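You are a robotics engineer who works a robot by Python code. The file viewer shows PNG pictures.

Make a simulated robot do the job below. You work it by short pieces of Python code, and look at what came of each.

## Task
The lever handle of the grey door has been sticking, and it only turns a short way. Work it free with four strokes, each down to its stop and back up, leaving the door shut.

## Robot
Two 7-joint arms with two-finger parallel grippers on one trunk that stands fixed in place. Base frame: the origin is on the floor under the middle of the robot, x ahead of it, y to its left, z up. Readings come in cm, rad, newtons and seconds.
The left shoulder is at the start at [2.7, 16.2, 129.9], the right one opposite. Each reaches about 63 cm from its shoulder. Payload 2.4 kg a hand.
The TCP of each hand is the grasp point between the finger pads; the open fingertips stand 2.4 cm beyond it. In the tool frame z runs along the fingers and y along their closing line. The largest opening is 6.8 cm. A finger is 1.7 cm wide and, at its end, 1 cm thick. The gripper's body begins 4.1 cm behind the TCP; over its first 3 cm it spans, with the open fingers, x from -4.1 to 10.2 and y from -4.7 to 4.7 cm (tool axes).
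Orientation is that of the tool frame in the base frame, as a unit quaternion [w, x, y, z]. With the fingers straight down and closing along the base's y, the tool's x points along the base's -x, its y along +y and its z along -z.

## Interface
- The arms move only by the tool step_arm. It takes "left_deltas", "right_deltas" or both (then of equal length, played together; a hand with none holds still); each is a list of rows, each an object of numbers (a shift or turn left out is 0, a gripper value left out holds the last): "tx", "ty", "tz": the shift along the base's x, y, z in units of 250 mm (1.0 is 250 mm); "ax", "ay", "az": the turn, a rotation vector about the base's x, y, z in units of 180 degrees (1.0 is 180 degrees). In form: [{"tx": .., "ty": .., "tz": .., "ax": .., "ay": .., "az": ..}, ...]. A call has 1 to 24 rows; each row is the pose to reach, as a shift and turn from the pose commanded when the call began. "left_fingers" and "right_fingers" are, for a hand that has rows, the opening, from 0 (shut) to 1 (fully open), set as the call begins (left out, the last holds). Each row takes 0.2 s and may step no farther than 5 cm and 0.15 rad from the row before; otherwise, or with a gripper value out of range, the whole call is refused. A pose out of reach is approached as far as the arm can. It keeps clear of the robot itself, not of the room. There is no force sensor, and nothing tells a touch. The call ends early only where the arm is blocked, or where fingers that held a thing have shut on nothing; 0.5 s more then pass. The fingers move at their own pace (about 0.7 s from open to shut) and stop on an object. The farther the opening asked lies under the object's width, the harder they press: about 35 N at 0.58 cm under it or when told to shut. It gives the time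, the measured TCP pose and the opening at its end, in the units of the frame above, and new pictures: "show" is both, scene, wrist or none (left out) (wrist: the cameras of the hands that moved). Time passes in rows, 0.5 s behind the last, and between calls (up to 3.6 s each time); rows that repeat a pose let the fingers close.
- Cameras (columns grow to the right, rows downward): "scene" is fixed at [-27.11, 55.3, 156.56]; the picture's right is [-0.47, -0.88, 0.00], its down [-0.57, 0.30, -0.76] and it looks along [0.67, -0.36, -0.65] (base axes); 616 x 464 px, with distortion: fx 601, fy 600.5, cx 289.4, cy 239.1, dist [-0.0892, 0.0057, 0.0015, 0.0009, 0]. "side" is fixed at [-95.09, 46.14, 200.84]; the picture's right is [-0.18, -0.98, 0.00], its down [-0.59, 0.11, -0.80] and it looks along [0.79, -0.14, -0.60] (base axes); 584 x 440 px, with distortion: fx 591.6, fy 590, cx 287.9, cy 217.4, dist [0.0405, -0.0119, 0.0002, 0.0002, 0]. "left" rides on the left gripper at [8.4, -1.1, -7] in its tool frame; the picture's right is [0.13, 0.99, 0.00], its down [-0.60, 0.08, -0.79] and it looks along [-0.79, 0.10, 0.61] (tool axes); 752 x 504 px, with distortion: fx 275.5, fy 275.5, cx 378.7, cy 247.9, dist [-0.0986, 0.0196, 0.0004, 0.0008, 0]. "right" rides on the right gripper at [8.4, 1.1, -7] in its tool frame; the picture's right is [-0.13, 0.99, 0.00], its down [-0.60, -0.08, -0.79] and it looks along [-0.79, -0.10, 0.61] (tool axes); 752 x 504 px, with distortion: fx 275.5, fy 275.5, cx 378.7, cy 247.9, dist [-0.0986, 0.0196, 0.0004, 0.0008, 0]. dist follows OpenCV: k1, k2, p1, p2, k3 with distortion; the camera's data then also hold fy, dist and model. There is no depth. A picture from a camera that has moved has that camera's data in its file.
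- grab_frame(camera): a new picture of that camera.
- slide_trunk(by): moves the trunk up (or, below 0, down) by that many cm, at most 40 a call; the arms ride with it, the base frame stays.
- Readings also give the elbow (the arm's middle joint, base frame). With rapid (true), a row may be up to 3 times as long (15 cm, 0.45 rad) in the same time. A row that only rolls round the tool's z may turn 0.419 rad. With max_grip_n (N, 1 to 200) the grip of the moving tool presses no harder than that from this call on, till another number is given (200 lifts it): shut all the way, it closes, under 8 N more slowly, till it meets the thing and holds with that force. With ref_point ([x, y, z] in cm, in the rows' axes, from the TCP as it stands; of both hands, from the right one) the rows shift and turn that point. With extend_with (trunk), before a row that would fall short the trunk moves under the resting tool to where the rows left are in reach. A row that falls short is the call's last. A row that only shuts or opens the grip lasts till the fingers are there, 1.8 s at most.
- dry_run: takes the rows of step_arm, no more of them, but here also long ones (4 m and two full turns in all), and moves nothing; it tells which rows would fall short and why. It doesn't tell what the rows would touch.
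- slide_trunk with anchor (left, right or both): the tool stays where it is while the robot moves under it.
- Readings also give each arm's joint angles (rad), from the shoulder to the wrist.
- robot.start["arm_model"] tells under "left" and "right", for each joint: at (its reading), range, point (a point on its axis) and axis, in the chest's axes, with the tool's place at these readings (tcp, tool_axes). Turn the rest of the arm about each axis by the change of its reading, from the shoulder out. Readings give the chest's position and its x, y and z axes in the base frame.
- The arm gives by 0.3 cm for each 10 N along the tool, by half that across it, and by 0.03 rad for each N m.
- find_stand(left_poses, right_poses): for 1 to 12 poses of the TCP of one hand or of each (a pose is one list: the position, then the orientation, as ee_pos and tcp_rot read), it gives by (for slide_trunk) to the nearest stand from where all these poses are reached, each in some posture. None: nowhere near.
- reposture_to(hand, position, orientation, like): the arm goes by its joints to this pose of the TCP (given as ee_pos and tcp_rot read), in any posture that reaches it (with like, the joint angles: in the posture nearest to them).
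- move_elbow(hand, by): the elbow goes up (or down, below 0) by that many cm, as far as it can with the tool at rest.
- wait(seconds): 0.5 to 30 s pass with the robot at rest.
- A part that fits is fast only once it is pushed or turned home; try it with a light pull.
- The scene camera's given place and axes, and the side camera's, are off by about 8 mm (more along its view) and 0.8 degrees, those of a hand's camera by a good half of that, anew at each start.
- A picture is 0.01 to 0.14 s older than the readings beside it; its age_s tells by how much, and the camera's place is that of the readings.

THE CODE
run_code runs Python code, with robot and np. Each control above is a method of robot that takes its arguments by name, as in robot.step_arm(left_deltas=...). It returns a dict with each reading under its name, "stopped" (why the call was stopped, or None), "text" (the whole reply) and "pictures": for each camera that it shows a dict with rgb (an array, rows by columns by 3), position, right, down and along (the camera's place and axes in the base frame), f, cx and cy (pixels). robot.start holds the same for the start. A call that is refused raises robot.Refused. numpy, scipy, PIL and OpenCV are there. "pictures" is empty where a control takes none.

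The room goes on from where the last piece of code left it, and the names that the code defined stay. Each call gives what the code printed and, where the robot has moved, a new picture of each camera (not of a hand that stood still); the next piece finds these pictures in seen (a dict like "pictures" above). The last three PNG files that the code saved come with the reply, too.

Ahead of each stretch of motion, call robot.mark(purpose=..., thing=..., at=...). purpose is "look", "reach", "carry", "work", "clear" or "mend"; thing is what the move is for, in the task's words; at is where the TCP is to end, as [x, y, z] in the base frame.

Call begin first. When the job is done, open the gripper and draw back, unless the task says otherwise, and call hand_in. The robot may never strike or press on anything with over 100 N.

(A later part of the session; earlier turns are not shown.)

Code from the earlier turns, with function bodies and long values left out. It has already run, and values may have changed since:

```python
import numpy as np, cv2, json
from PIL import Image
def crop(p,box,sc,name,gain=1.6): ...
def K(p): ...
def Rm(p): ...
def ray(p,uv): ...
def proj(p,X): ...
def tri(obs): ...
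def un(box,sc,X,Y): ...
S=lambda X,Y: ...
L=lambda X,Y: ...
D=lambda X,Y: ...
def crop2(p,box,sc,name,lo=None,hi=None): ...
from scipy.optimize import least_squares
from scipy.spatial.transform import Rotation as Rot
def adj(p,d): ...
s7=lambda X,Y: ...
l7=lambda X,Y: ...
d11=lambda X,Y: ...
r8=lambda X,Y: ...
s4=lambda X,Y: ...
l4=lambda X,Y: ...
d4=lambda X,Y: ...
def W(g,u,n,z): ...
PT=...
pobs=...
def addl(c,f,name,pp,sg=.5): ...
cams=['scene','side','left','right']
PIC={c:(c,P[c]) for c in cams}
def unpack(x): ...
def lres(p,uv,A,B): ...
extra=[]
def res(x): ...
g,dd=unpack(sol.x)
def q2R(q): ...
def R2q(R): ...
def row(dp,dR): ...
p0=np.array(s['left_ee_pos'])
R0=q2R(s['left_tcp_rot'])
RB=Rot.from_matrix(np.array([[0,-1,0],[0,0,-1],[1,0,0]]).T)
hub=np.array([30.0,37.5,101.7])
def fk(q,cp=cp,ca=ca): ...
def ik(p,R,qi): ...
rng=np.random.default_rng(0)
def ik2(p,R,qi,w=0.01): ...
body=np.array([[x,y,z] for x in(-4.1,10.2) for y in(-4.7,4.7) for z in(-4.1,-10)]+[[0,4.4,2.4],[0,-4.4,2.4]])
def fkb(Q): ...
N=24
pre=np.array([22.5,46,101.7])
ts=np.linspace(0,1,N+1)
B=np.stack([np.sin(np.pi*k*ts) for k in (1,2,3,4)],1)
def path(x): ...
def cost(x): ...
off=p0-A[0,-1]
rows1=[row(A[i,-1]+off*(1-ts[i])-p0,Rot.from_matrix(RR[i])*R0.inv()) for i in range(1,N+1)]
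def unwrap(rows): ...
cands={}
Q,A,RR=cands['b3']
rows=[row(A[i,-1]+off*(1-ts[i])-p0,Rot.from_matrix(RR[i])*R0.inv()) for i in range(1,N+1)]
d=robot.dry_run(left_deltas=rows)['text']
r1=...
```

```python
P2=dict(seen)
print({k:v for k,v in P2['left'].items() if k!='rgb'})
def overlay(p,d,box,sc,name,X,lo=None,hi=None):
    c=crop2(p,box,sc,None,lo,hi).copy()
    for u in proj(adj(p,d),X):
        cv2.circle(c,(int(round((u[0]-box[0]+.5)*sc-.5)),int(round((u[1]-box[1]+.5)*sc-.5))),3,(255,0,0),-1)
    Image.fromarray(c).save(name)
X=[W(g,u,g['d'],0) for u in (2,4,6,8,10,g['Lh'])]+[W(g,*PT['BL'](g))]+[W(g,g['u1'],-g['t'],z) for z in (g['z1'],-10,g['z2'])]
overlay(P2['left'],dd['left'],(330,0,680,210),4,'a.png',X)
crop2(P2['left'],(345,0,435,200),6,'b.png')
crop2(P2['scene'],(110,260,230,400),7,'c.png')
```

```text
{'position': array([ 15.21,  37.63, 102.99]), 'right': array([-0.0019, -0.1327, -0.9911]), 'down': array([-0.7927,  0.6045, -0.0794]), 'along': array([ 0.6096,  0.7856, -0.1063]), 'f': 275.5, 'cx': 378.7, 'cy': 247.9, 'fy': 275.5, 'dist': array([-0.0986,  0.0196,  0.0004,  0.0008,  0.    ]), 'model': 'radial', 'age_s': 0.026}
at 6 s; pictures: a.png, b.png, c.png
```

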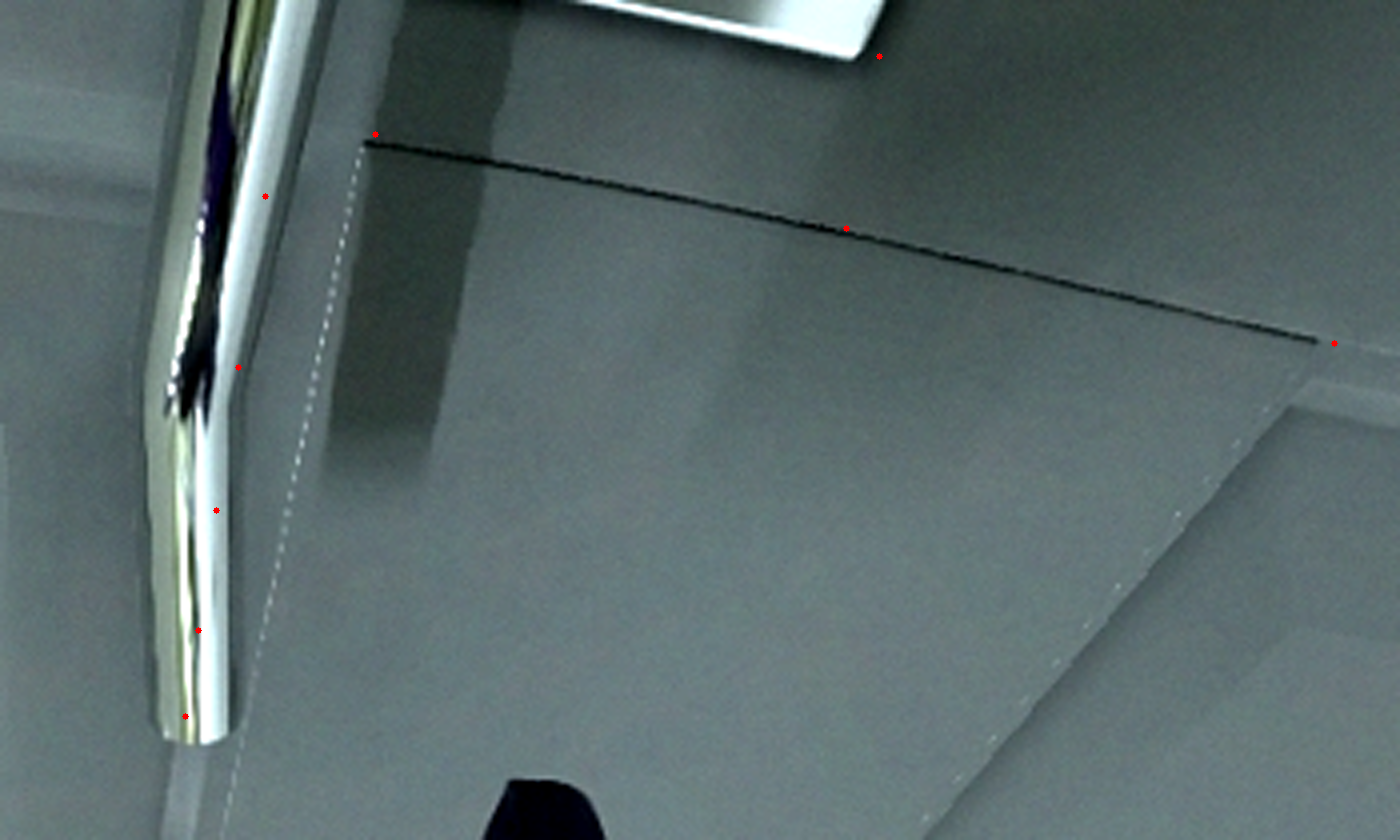

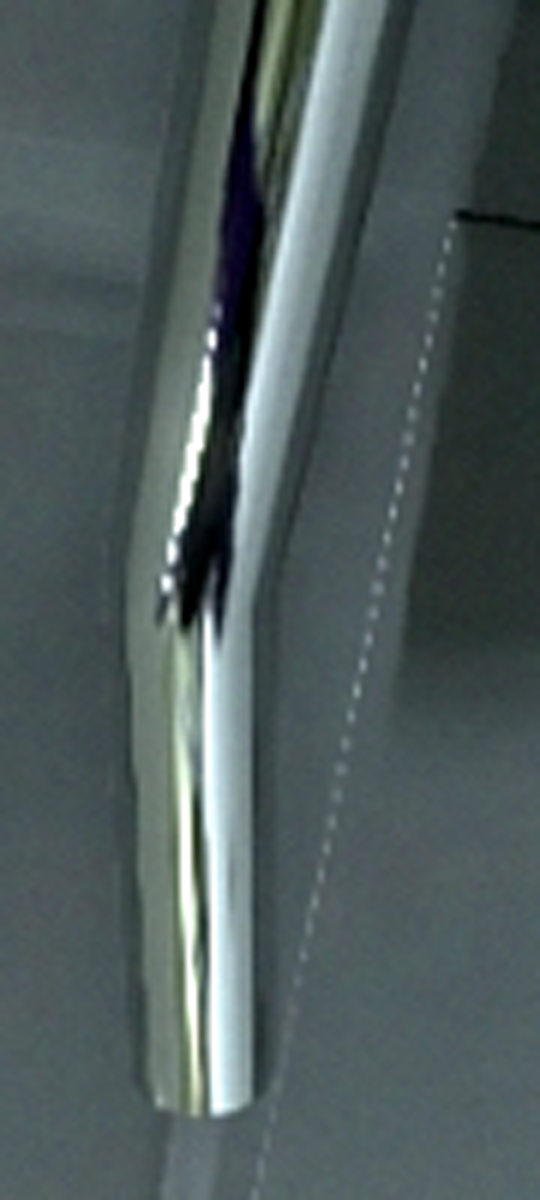

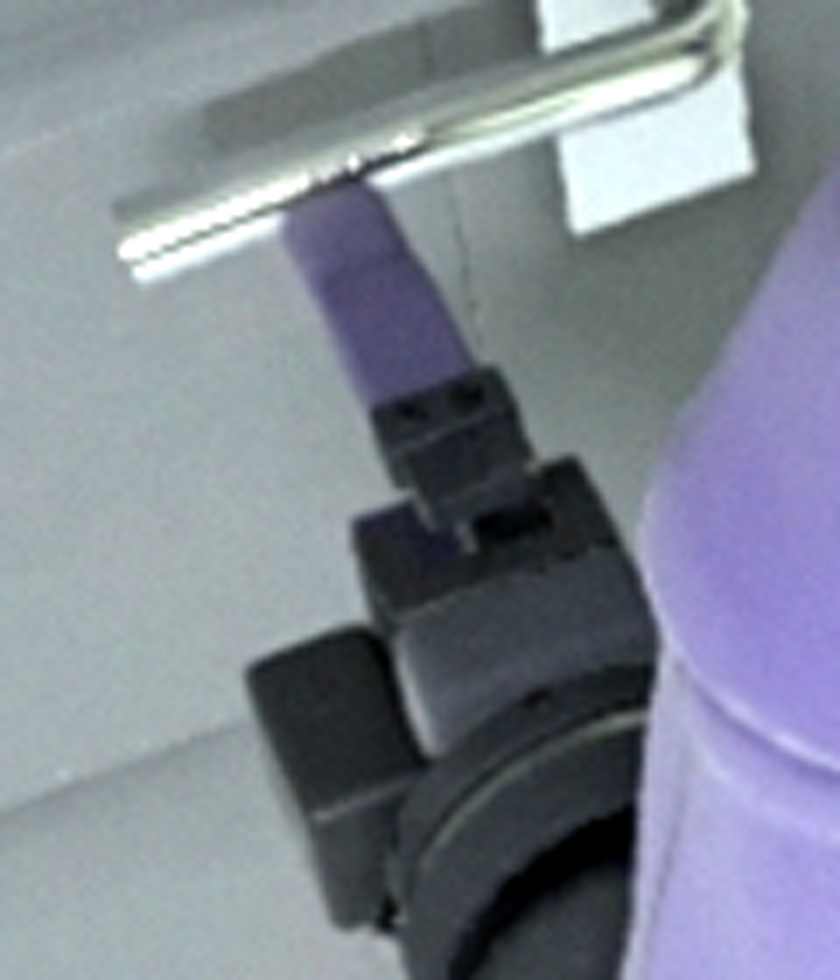

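```python
PIC['left2']=('left',P2['left'])
m4=lambda X,Y:un((330,0),4,X,Y); m6=lambda X,Y:un((345,0),6,X,Y)
g0=dict(g,uk=5.8,dk=5.1,zkk=0.4,dt=5.1);gn=list(g0)
PT['kink']=lambda g:(g['uk'],g['dk'],g['zkk']);PT['tip']=lambda g:(g['Lh'],g['dt'],g['dz'])
pobs+=[('left2','BL',m4(855,61),.7),('left2','tip',m6(204,1073),1),('left2','kink',m6(197,575),1.2),('scene','kink',s7(420,622),1.2),('left','kink',l7(645,213),1.5)]
addl('left2',m4,'u1',[(367,144),(600,190),(845,236),(1100,290),(1315,341)],.7)
addl('left2',m4,'z1',[(360,155),(325,335),(290,503),(262,635)],.7)
addl('left2',m4,'z2',[(1238,442),(1178,514),(1088,624),(992,739)],.7)
x0=np.r_[[g0[k] for k in gn],np.concatenate([dd[c] for c in cams])]
sol=least_squares(res,x0,loss='soft_l1',x_scale='jac')
g,dd=unpack(sol.x);sd=np.sqrt(np.diag(np.linalg.inv(sol.jac.T@sol.jac)))
for i,k in enumerate(gn):print(k,round(g[k],3),'+-',round(sd[i],3))
for c in cams:print(c,np.degrees(dd[c][:3]).round(2),dd[c][3:].round(2))
print(np.round(sol.fun,1))
pt=np.array(r1['left_ee_pos']);Rt=q2R(r1['left_tcp_rot'])
F=Rt.apply([[x,y,2.4] for x in(-.85,.85) for y in (-3.4,3.4,-4.4,4.4)])+pt
X=[W(g,*PT[k](g)) for k in('tip','kink','hub','BL','BR','TL','TR')]
overlay(P2['left'],dd['left'],(250,80,520,260),5,'a.png',np.r_[F,X])
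overlay(P2['scene'],dd['scene'],(110,190,240,330),7,'b.png',np.r_[F,X])
```

```text
hx 35.118 +- 0.231
hy 37.606 +- 0.193
hz 101.862 +- 0.226
psi 0.0 +- 0.003
w 2.046 +- 0.025
zt 5.738 +- 0.135
zb -9.086 +- 0.133
zk -5.756 +- 0.152
t 0.401 +- 0.094
u1 4.354 +- 0.041
u2 61.599 +- 0.279
z1 -2.15 +- 0.142
z2 -20.194 +- 0.185
z3 -78.482 +- 0.475
ue -6.387 +- 0.08
d 5.583 +- 0.246
Lh 11.756 +- 0.1
dz -0.443 +- 0.162
ua -7.353 +- 0.352
ub -12.065 +- 0.306
na 1.258 +- 0.329
uk 6.041 +- 0.092
dk 5.42 +- 0.171
zkk 0.293 +- 0.157
dt 4.926 +- 0.132
scene [0.16 0.37 0.08] [-0.4   0.36 -0.01]
side [ 0.5  -0.45 -0.03] [0.32 0.43 0.15]
left [ 0.07  0.56 -0.09] [ 0.19  0.03 -0.06]
right [ 0.25 -0.01 -0.02] [-0.    0.52 -0.92]
[-0.6  0.3 -1.1 -0.2  0.6  0.3  0.2  0.4  0.9 -0.3  0.1  0.1  1.3 -0.5
 -0.6  0.3  0.3  0.1 -0.1  0.1 -1.1 -0.  -0.1 -0.1 -0.1 -0.2 -0.3 -0.9
  0.8  0.3  0.3 -0.1  0.3 -0.5  0.1  1.2  0.1 -0.8  0.2 -0.1  0.7  0.3
  0.6 -0.4 -0.2  0.3  0.3  1.3  0.6  0.  -2.   0.8  0.6  0.3  0.2 -1.
  0.5 -0.   0.3 -0.1  0.3  0.1 -0.5  0.2  0.   0.   0.1 -0.1  0.1  0.
 -0.4 -0.   0.3  0.3  0.   0.8 -0.4 -0.7  0.1 -0.2  0.3  0.   0.6 -0.6
 -0.   0.1  2.3 -0.2 -1.1  0.4  0.6  0.5  0.3 -0.1 -0.  -0.4  0.   0.7
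  0.5 -0.2  0.7  0.4  0.2 -0.5 -0.2  0.8  0.5 -0.1 -0.3 -0.6  0.1 -0.1
 -0.5 -0.7 -0.1 -0.2 -0.4  0.1 -0.5  0.2  0.5  0.1 -0.3  0.2  1.3  0.2
 -0.8 -0.5  0.  -0.4 -0.   0.4 -0.1 -0.  -0.1  0.1  0.3  0.7  0.2 -0.9
  0.8 -0.   1.  -0.9 -0.1  0.7  1.   0.2  0.2  2.  -0.3  0.8  0.1 -0.2
  0.9 -0.  -0.1 -0.   2.1 -2.4 -0.2]
at 6 s; pictures: a.png, b.png
```

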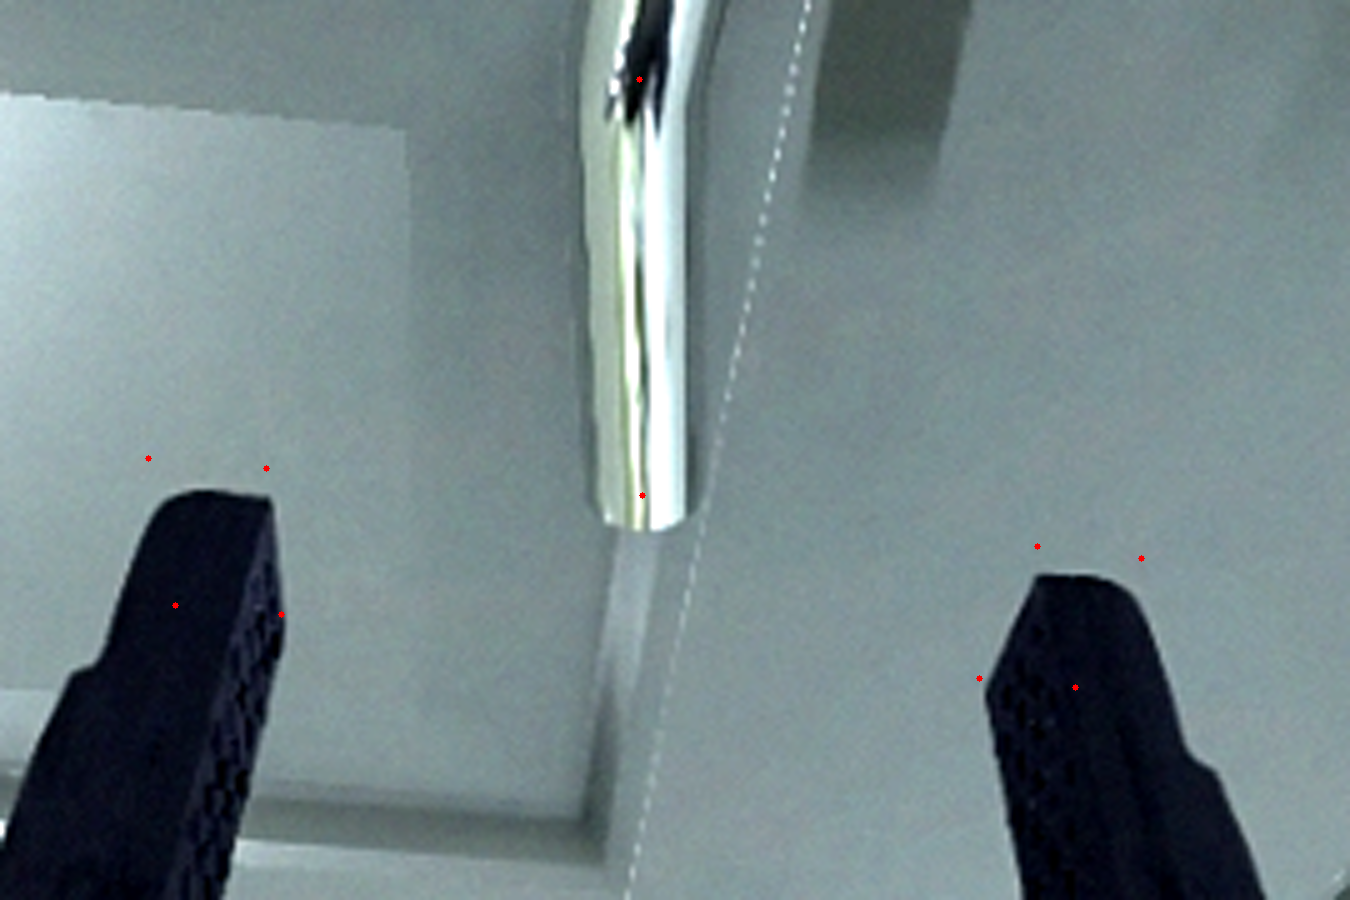

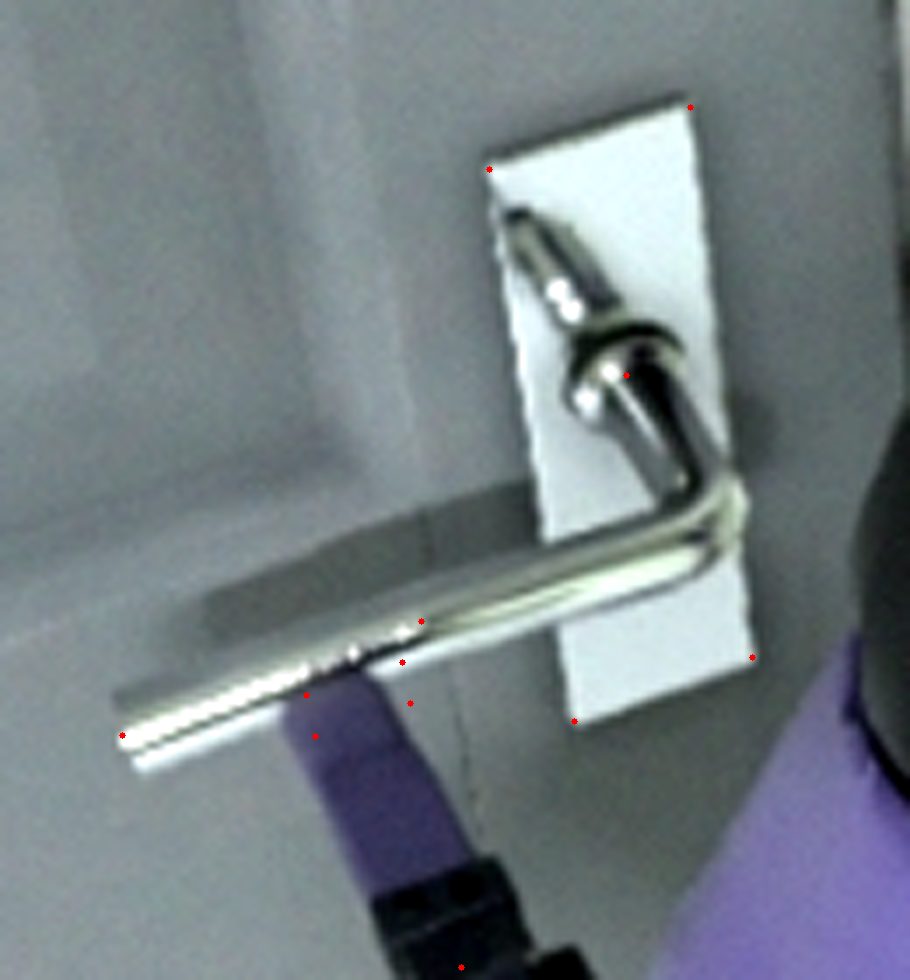

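```python
m5=lambda X,Y:un((250,80),5,X,Y)
ptc=np.array([22.4,46.0,101.75])
def ex1(g,C):
    r=[]
    pc=np.array(P2['left']['position'])-Rt.apply([8.4,-1.1,-7])
    for y,uv in((-3.4,m5(279,561)),(3.4,m5(1010,637))):
        r+=list((proj(C['left2'],pc+Rt.apply([0,y,2.35]))[0]-uv)/np.array([1.2,2.0]))
    r+=list((proj(C['scene'],ptc+Rt.apply([0,-4.0,2.35]))[0]-s7(325,688))/np.array([1.0,2.5]))
    return r
extra[:]=[ex1]
sol=least_squares(res,sol.x,loss='soft_l1',x_scale='jac')
g,dd=unpack(sol.x);sd=np.sqrt(np.diag(np.linalg.inv(sol.jac.T@sol.jac)))
for i,k in enumerate(gn):print(k,round(g[k],3),'+-',round(sd[i],3),end=' | ')
for c in cams:print(c,np.degrees(dd[c][:3]).round(2),dd[c][3:].round(2))
print(np.round(sol.fun[-31:],1))
for k in('hub','kink','tip'):print(k,W(g,*PT[k](g)).round(2))
C2=adj(P2['left'],dd['left'])
for k,(a,b) in (('kink',(m6(112,565),m6(283,580))),('tip',(m6(135,1075),m6(273,1075)))):
    print(k,'dia',np.arccos(ray(C2,a)[1]@ray(C2,b)[1])*np.linalg.norm(W(g,*PT[k](g))-C2['position']))
print(fk(np.array(r1['left_joint angles']),np.array(r1['chest position']),np.array(r1['chest axes']))[0][-1])
```

```text
hx 34.867 +- 0.133 | hy 37.412 +- 0.075 | hz 102.064 +- 0.151 | psi 0.001 +- 0.003 | w 2.041 +- 0.025 | zt 5.709 +- 0.135 | zb -9.044 +- 0.131 | zk -5.737 +- 0.151 | t 0.408 +- 0.093 | u1 4.337 +- 0.041 | u2 61.44 +- 0.266 | z1 -2.152 +- 0.142 | z2 -20.099 +- 0.177 | z3 -78.303 +- 0.456 | ue -6.371 +- 0.079 | d 5.562 +- 0.245 | Lh 11.704 +- 0.094 | dz -0.459 +- 0.162 | ua -7.34 +- 0.331 | ub -12.05 +- 0.297 | na 1.107 +- 0.286 | uk 6.015 +- 0.085 | dk 5.393 +- 0.168 | zkk 0.277 +- 0.155 | dt 4.89 +- 0.131 | scene [0.11 0.4  0.08] [-0.11  0.38  0.13]
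side [ 0.51 -0.48 -0.04] [0.43 0.37 0.22]
left [ 0.08  0.53 -0.08] [ 0.03 -0.01 -0.29]
right [ 0.24 -0.01 -0.01] [-0.02  0.48 -1.07]
[ 0.3  0.5 -0.8 -0.3  2.2  0.5  0.2  0.8  0.2 -0.2  0.8  0.2  1.  -1.
 -0.1  1.   0.8  0.3  0.3  1.9 -0.3  0.1 -0.  -0.8  0.9 -0.  -0.  -0.1
  1.9 -2.8 -0.2]
hub [ 34.57  37.41 102.06]
kink [ 29.47  43.42 102.34]
tip [ 29.97  49.11 101.6 ]
kink dia 1.4540732692419989
tip dia 1.5498700020565328
[ 22.05823353  45.68587013 102.04652847]
at 6 s; pictures: none, as the robot has not moved
```

```python
cmd_p=np.array([22.33,46.0,101.8]);cmd_R=RB
def go(poses,**kw):
    global cmd_p,cmd_R
    rows=[row(p-cmd_p,R*cmd_R.inv()) for p,R in poses]
    r=robot.step_arm(left_deltas=rows,**kw)
    cmd_p,cmd_R=np.array(poses[-1][0]),poses[-1][1]
    if r['stopped']: print('STOPPED',r['text'])
    return r
def lin(p,R,n):
    v=(R*cmd_R.inv()).as_rotvec()
    return [(cmd_p+(p-cmd_p)*t,Rot.from_rotvec(v*t)*cmd_R) for t in np.sin(np.linspace(0,np.pi/2,n+1)[1:])]
Gp=np.array([29.7,46.2,101.98]);GR=Rot.from_rotvec([-np.radians(7.4),0,0])*RB
robot.mark(purpose='reach',thing='lever handle of the grey door',at=Gp.tolist())
r2=go(lin(Gp,GR,6),left_fingers=0.5)
print(r2['text'])
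```

```text
time: 7.9
left_ee_pos: [29.76, 46.08, 102.07]
left_tcp_rot: [-0.464, 0.533, -0.466, 0.532]
left_gripper_width: 3.4
left_joint angles: [0.346, 1.319, -1.522, 1.11, -1.663, -1.218, -1.215]
left_elbow: [5.11, 38.76, 121.71]
right_ee_pos: [27.64, 2.53, 120.7]
right_tcp_rot: [-0.002, 0.0, 1.0, 0.0]
right_gripper_width: 6.77
right_joint angles: [1.758, 0.257, -1.428, 1.868, -1.368, 1.696, -1.504]
right_elbow: [26.16, -19.94, 134.03]
left joints allow a turn about the tool's z of: [1.745, -4.189]
trunk travel left (down, up): [-51.2, 33.8]
chest position: [1.12, 0.25, 129.87]
chest axes: [[0.9995, -0.0001, -0.0303], [0.0, 1.0, -0.0026], [0.0303, 0.0026, 0.9995]]
at 8 s; pictures: scene, left, side
```

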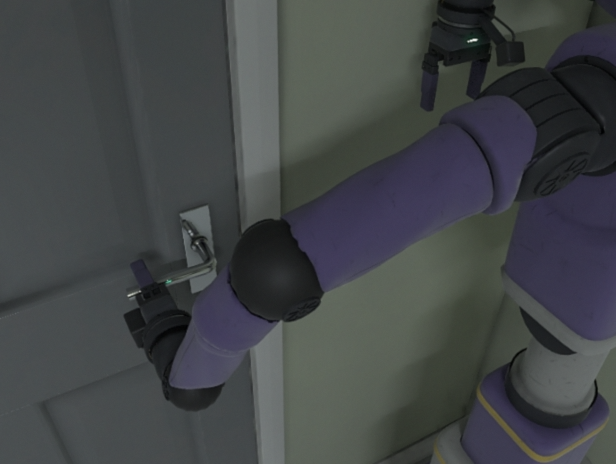

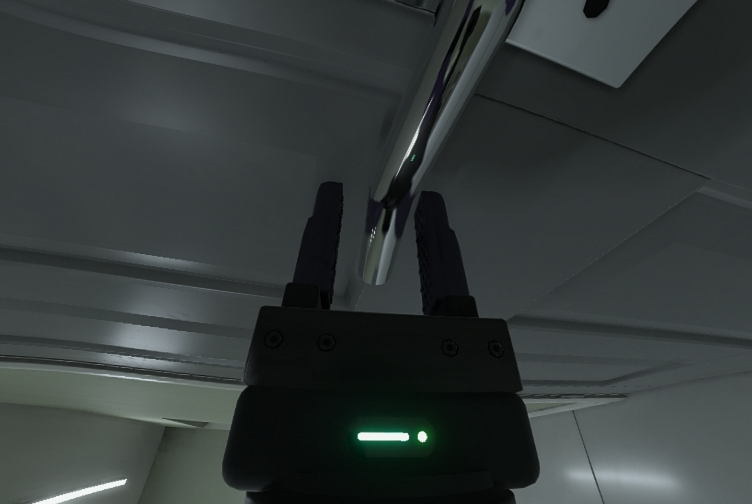

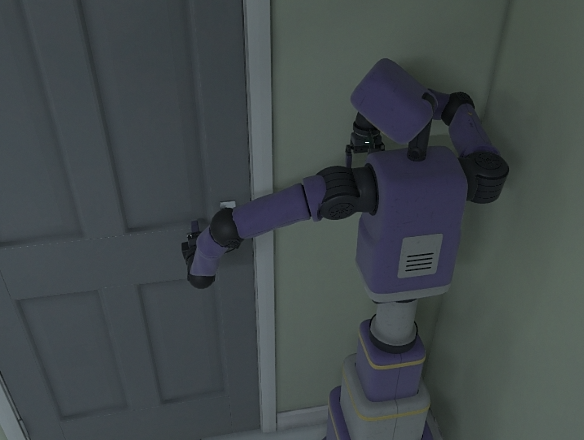

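```python
P3=dict(seen)
Rt3=q2R(r2['left_tcp_rot']);pc3=np.array(P3['left']['position'])-Rt3.apply([8.4,-1.1,-7]);print(pc3)
X=[W(g,*PT[k](g)) for k in('tip','kink','BL','key')]+[W(g,g['u1'],-g['t'],g['z2'])]+[pc3+Rt3.apply(v) for v in([0,0,0],[0,1.7,0],[0,-1.7,0],[0,1.7,2.35],[0,-1.7,2.35])]
overlay(P3['left'],dd['left'],(290,150,480,320),6,'a.png',X,0,90)
overlay(P3['left'],dd['left'],(400,0,740,220),4,'b.png',X,0,130)
```

```text
[ 29.70327843  46.25682227 101.92787928]
at 8 s; pictures: a.png, b.png
```

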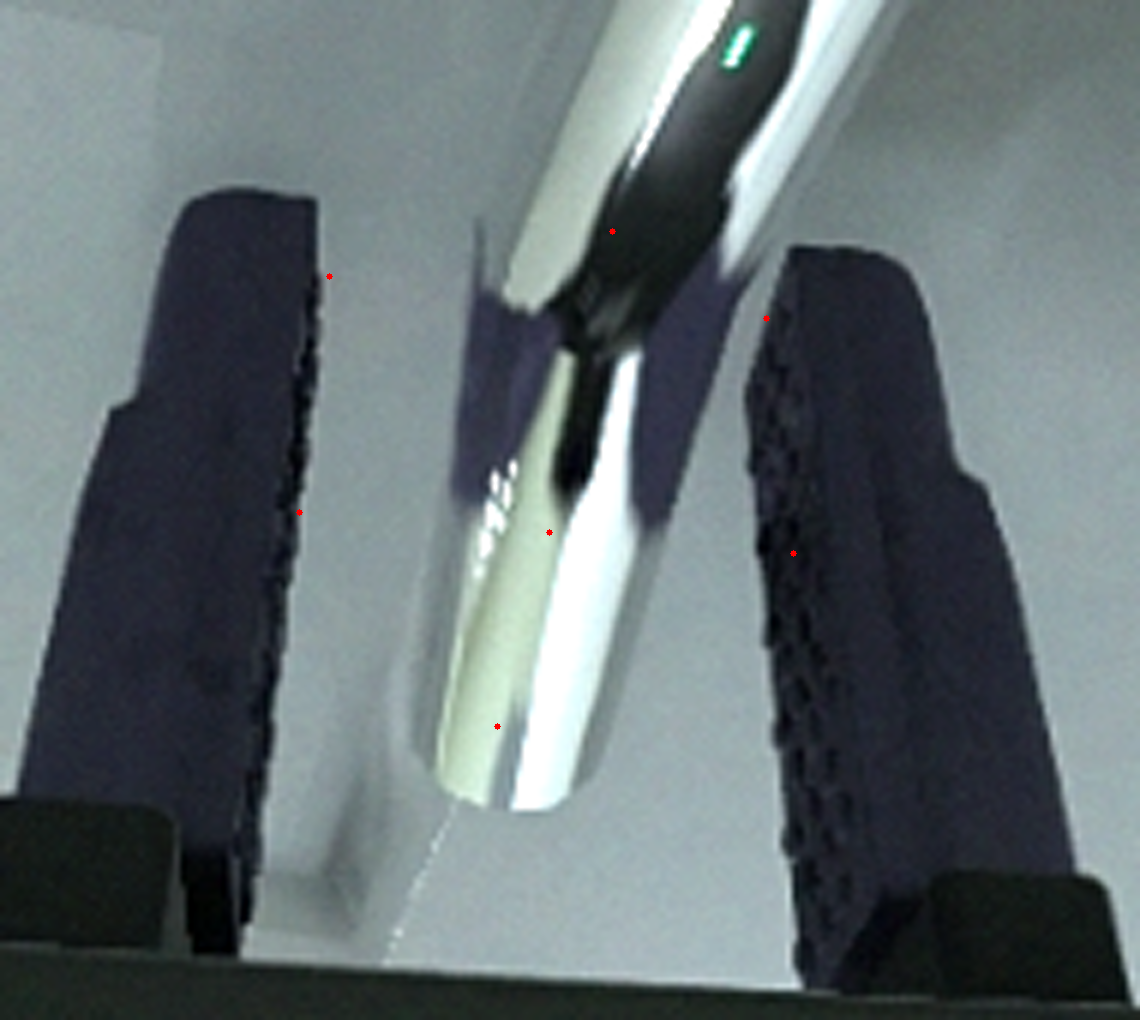

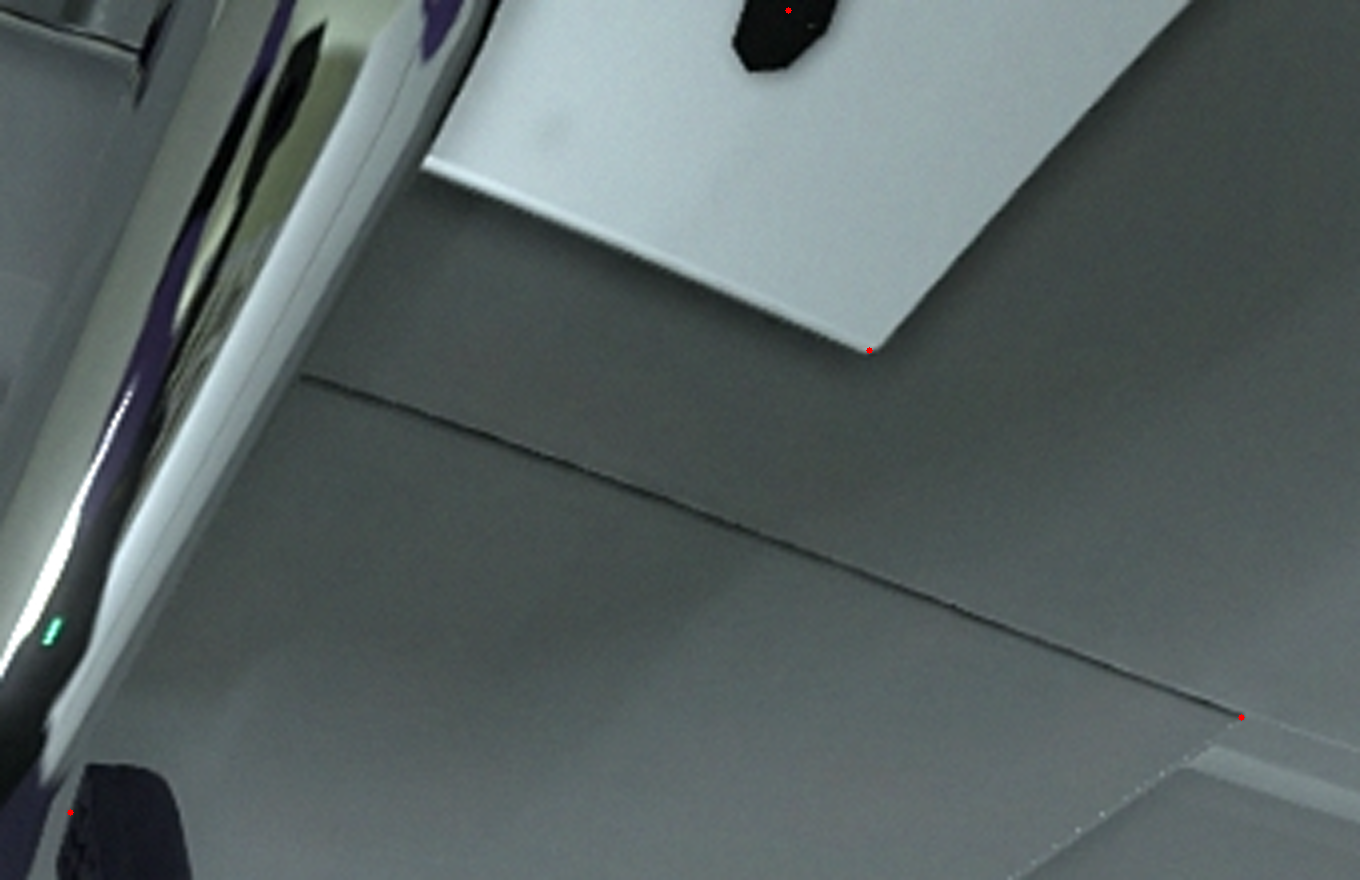

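```python
HUB=np.array([29.7,37.43,102.04])
def pose(th):
    T=Rot.from_rotvec([-np.radians(th),0,0]);return HUB+T.apply(Gp-HUB),T*GR
def fkr(r): 
    a,R,_=fk(np.array(r['left_joint angles']),np.array(r['chest position']),np.array(r['chest axes']));return a[-1],R
fko=Gp-fkr(r2)[0]
def ang(p):
    v=np.array(p)-HUB;v0=Gp-HUB
    return np.degrees(np.arctan2(v0[2],v0[1])-np.arctan2(v[2],v[1])),np.hypot(v[1],v[2])-np.hypot(v0[1],v0[2]),v[0]
log=[]
def report(r,th):
    R=q2R(r['left_tcp_rot']);e=np.degrees((R*pose(th)[1].inv()).as_rotvec())
    a=ang(r['left_ee_pos']);b=ang(fkr(r)[0]+fko)
    print('cmd %.1f | read ang %.1f dr %.2f dx %.2f | fk ang %.1f dr %.2f dx %.2f | rot err'%(th,*a,*b),e.round(1),'w',r['left_gripper_width'],'t',r['time'],r['stopped'])
    log.append((th,r));return a[0],b[0]
r3=go([pose(0)],left_fingers=0.0,show='both');report(r3,0)
if 1.0<r3['left_gripper_width']<1.9:
    robot.mark(purpose='work',thing='lever handle of the grey door',at=pose(20)[0].round(1).tolist())
    r=go([pose(2),pose(4)],show='both');report(r,4)
```

```text
cmd 0.0 | read ang 0.4 dr 0.00 dx 0.14 | fk ang -0.9 dr 0.25 dx -0.05 | rot err [-0.4  0.1 -0.1] w 1.54 t 9.0 None
cmd 4.0 | read ang 3.7 dr 0.16 dx 0.13 | fk ang 2.7 dr 0.23 dx -0.07 | rot err [ 0.   0.1 -0.1] w 1.54 t 9.7 None
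at 10 s; pictures: scene, left, side
```

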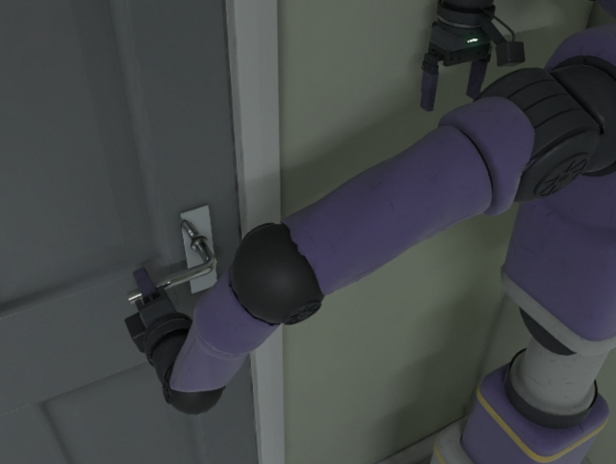

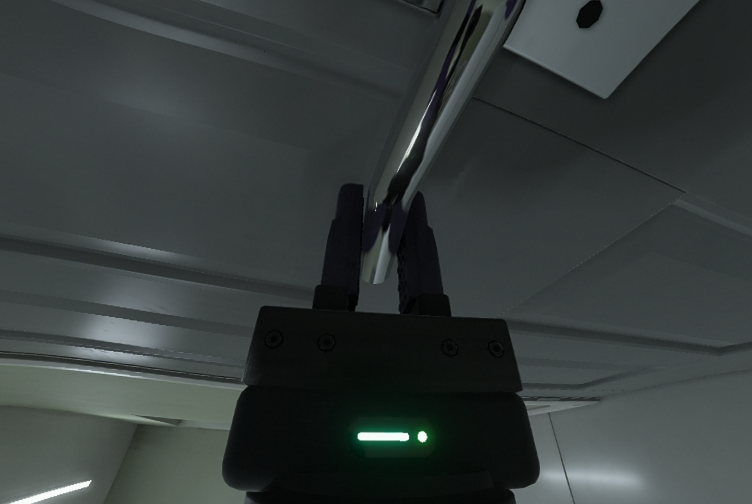

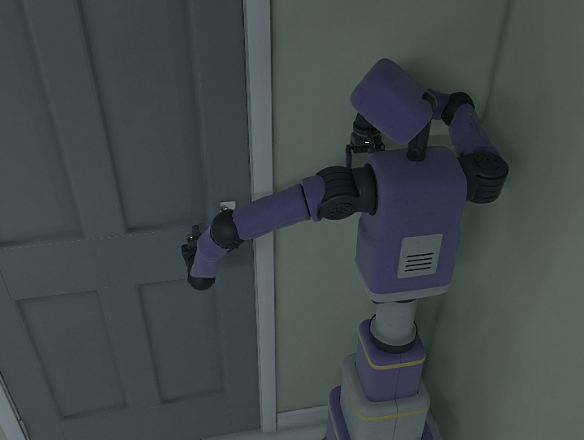

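```python
KEY=W(g,*PT['key'](g))
def keyblob(p):
    C=adj(p,dd['left']);u=proj(C,KEY)[0];im=cv2.GaussianBlur(p['rgb'].astype(np.float32).mean(2),(0,0),.8)
    x0,y0=max(int(u[0])-26,0),max(int(u[1])-26,0);w=im[y0:int(u[1])+27,x0:int(u[0])+27]
    th=(np.percentile(w,3)+np.percentile(w,60))/2
    n,lab,st,ce=cv2.connectedComponentsWithStats((w<th).astype(np.uint8))
    i=min(range(1,n),key=lambda i:np.linalg.norm(ce[i]+[x0,y0]-u)+1e3*(st[i,4]<60))
    return ce[i]+[x0,y0],st[i,4]
def vis(r):
    p=r['pictures']['left'];uv,ar=keyblob(p);C=adj(p,dd['left']);o,d=ray(C,uv)
    R=q2R(r['left_tcp_rot']);tcp=np.array(p['position'])-R.apply([8.4,-1.1,-7])
    sh=np.array([Gp[0]-tcp[0],0,0]);o=o+sh;hit=o+d*(KEY[0]-o[0])/d[0]
    a=ang(tcp+sh+KEY-hit);print('     vis ang %.2f dr %.2f'%a[:2],uv.round(1),ar);return a[0]
v4=vis(r)
th=4;lag0=4-v4
while th<16:
    r=go([pose(th+2),pose(th+4)],show='both');th+=4
    a,b=report(r,th);v=vis(r)
    if r['stopped'] or th-a>1.7 or th-v-lag0>1.2 or r['left_gripper_width']>1.62: break
```

```text
vis ang 3.66 dr 0.08 [589.3  13.8] 536
cmd 8.0 | read ang 7.8 dr -0.01 dx 0.04 | fk ang 7.3 dr 0.23 dx 0.03 | rot err [ 0.2  0.1 -0.2] w 1.54 t 10.4 None
     vis ang 7.28 dr 0.08 [581.1  25.2] 487
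cmd 12.0 | read ang 11.9 dr -0.01 dx 0.02 | fk ang 11.2 dr 0.20 dx 0.05 | rot err [-0.   0.1 -0.2] w 1.54 t 11.3 None
     vis ang 11.24 dr 0.09 [572.3  36.7] 451
cmd 16.0 | read ang 15.4 dr -0.00 dx 0.07 | fk ang 14.9 dr 0.23 dx 0.03 | rot err [ 0.2  0.1 -0.3] w 1.54 t 12.1 None
     vis ang 14.86 dr 0.08 [564.   46.1] 420
at 12 s; pictures: scene, left, side
```

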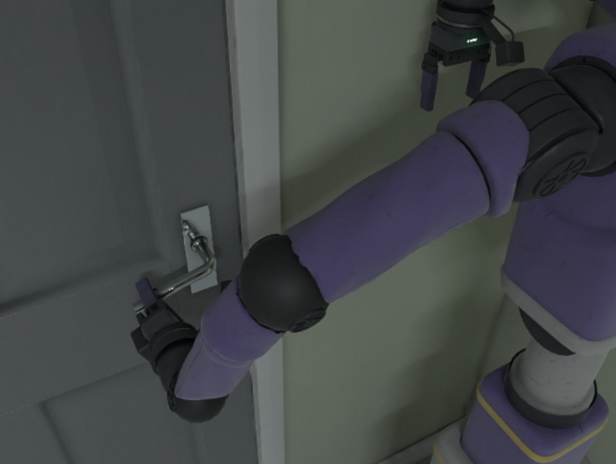

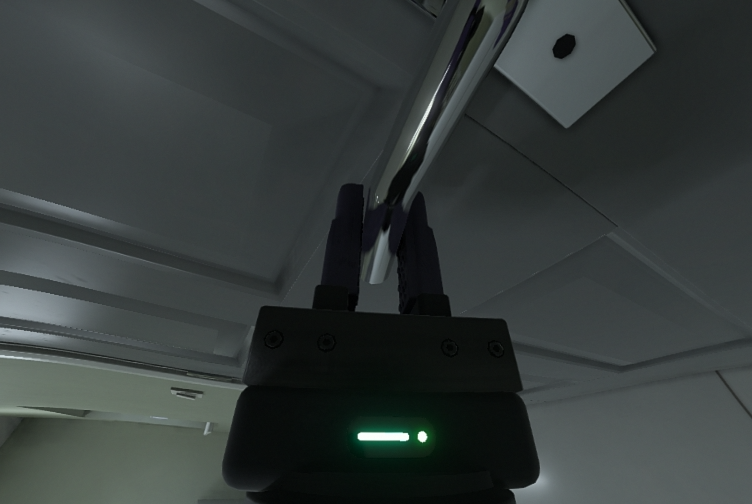

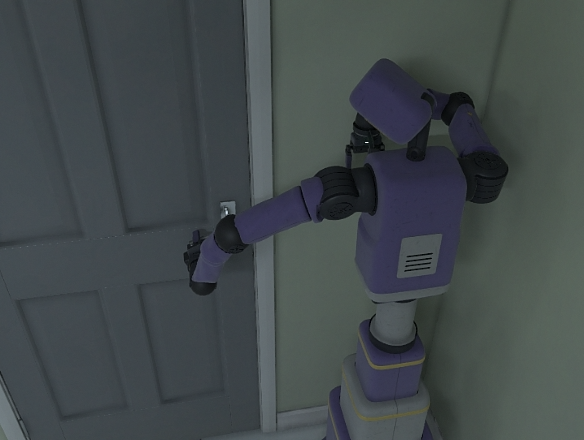

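```python
vp=v
while th<34:
    r=go([pose(th+3)],show='both');th+=3
    a,b=report(r,th);v=vis(r)
    if r['stopped'] or v-vp<2.0 or th-v>2.6 or r['left_gripper_width']>1.62: break
    vp=v
```

```text
cmd 19.0 | read ang 18.1 dr 0.07 dx 0.18 | fk ang 17.8 dr 0.24 dx 0.05 | rot err [ 0.2  0.  -0.5] w 1.54 t 12.6 None
     vis ang 17.74 dr 0.06 [557.8  52.8] 408
cmd 22.0 | read ang 21.6 dr 0.10 dx -0.02 | fk ang 21.0 dr 0.16 dx -0.09 | rot err [ 0.2 -0.2 -0.3] w 1.54 t 13.2 None
     vis ang 20.85 dr 0.11 [551.1  59.5] 389
cmd 25.0 | read ang 24.3 dr -0.02 dx 0.06 | fk ang 23.8 dr 0.21 dx -0.08 | rot err [-0.1 -0.3 -0.2] w 1.54 t 13.8 None
     vis ang 23.98 dr 0.11 [543.7  65.9] 372
cmd 28.0 | read ang 27.4 dr -0.04 dx 0.09 | fk ang 25.5 dr 0.14 dx -0.17 | rot err [ 0.3 -0.1 -0.3] w 1.54 t 14.5 None
     vis ang 26.45 dr 0.12 [538.4  70.2] 364
cmd 31.0 | read ang 30.5 dr -0.05 dx 0.10 | fk ang 29.0 dr 0.10 dx -0.14 | rot err [ 0.2 -0.  -0.3] w 1.54 t 15.2 None
     vis ang 30.07 dr 0.14 [531.2  75.6] 347
cmd 34.0 | read ang 33.7 dr 0.04 dx 0.07 | fk ang 32.2 dr 0.09 dx -0.13 | rot err [-0.1 -0.  -0.1] w 1.54 t 15.8 None
     vis ang 33.13 dr 0.11 [525.1  80.5] 345
at 16 s; pictures: scene, left, side
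```

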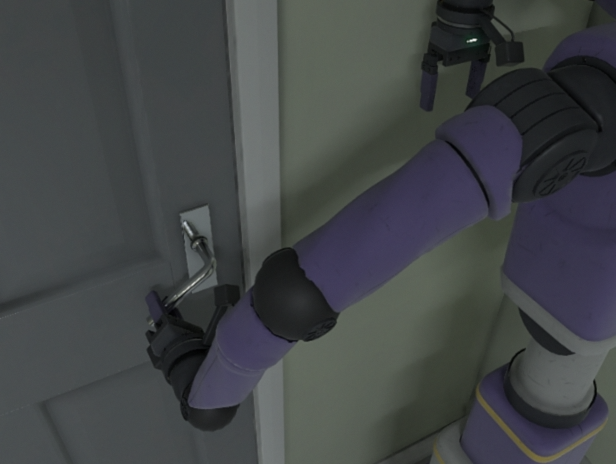

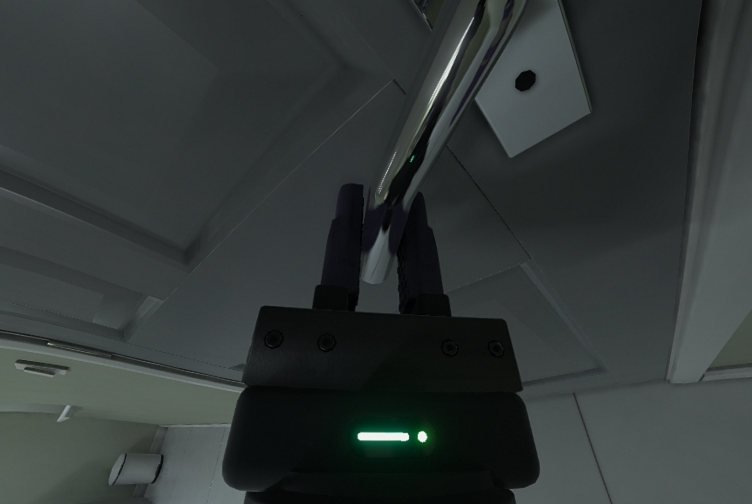

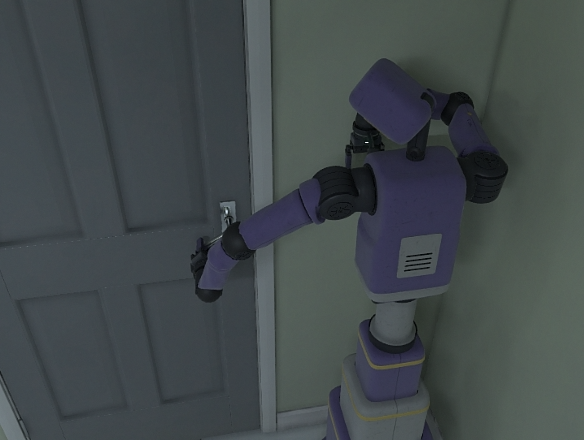

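```python
vp=v
while th<49:
    r=go([pose(th+3)],show='both');th+=3
    a,b=report(r,th);v=vis(r)
    if r['stopped'] or v-vp<2.0 or th-v>2.4 or r['left_gripper_width']>1.62: break
    vp=v
print(r['text'])
```

```text
cmd 37.0 | read ang 36.7 dr 0.00 dx 0.16 | fk ang 34.8 dr 0.14 dx -0.17 | rot err [-0.1  0.  -0.1] w 1.54 t 16.4 None
     vis ang 36.11 dr 0.12 [518.6  84.6] 329
cmd 40.0 | read ang 39.5 dr 0.05 dx 0.10 | fk ang 38.2 dr 0.09 dx -0.14 | rot err [ 0.1 -0.1 -0.1] w 1.54 t 16.9 None
     vis ang 38.86 dr 0.12 [512.1  88.4] 318
cmd 43.0 | read ang 40.8 dr 0.06 dx 0.03 | fk ang 39.5 dr 0.11 dx -0.19 | rot err [ 1.3 -0.3  0.2] w 1.54 t 17.5 None
     vis ang 39.97 dr 0.16 [510.   91.8] 316
time: 17.5
left_ee_pos: [29.73, 44.07, 96.22]
left_tcp_rot: [-0.249, 0.661, -0.245, 0.664]
left_gripper_width: 1.54
left_joint angles: [0.3, 1.042, -1.524, 0.787, -1.674, -1.281, -0.45]
left_elbow: [6.56, 35.41, 115.99]
right_ee_pos: [27.6, 2.66, 120.57]
right_tcp_rot: [-0.002, 0.0, 1.0, -0.001]
right_gripper_width: 6.77
right_joint angles: [1.756, 0.262, -1.428, 1.873, -1.368, 1.696, -1.506]
right_elbow: [25.93, -19.96, 134.42]
left joints allow a turn about the tool's z of: [2.618, -3.316]
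trunk travel left (down, up): [-51.2, 33.8]
chest position: [0.99, 0.55, 130.01]
chest axes: [[0.9996, 0.0001, -0.03], [-0.0002, 1.0, -0.0041], [0.03, 0.0041, 0.9995]]
at 17 s; pictures: scene, left, side
```

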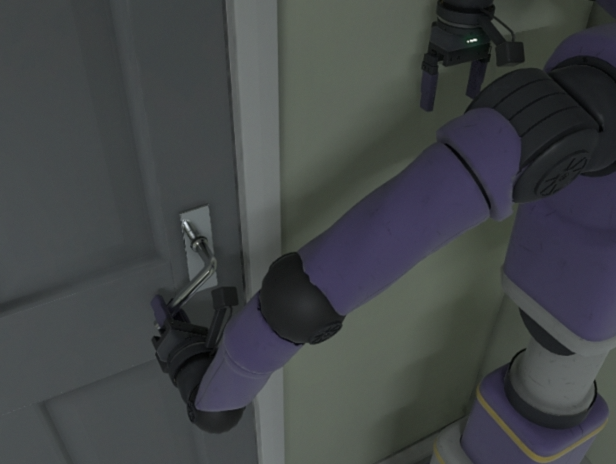

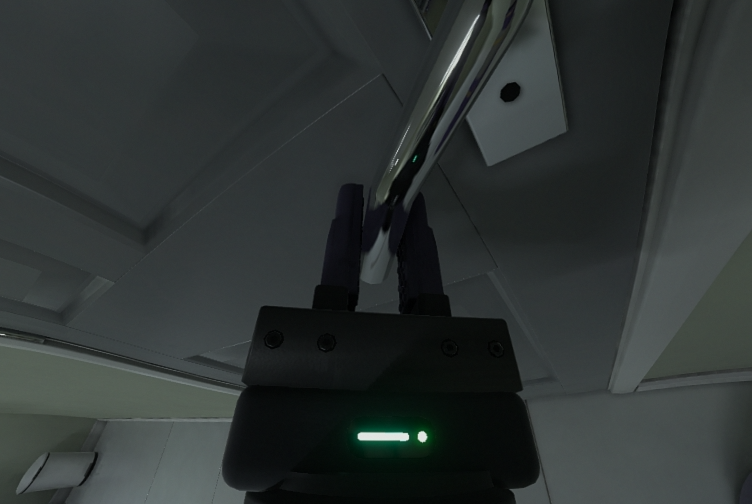

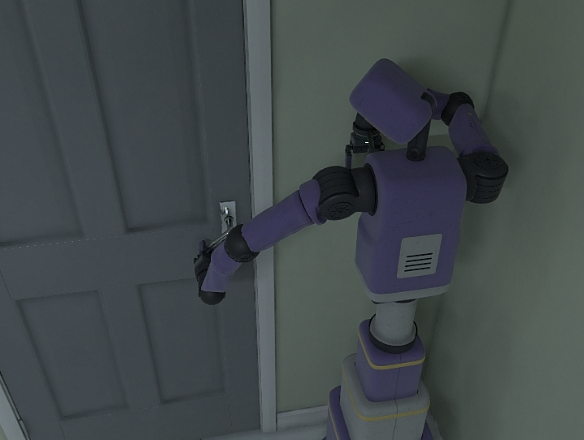

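```python
def pose2(th,cap=41.0): return pose(th)[0],pose(min(th,cap))[1]
r43=r
r=go([pose2(45)],show='both');th=45
report(r,45);v=vis(r);r45=r
ims=[crop2(x['pictures']['scene'],(140,225,240,345),5,None,0,170) for x in (log[-3][1],r43,r45)]
Image.fromarray(np.hstack(ims)).save('a.png')
ims=[crop2(x['pictures']['left'],(330,0,590,300),2,None,0,130) for x in (log[-3][1],r43,r45)]
Image.fromarray(np.hstack(ims)).save('b.png')
```

```text
cmd 45.0 | read ang 40.8 dr 0.06 dx 0.05 | fk ang 39.7 dr 0.12 dx -0.08 | rot err [ 3.8 -0.4  0.2] w 1.54 t 17.9 None
     vis ang 40.24 dr 0.11 [510.   90.5] 315
at 18 s; pictures: scene, side, a.png, b.png
```

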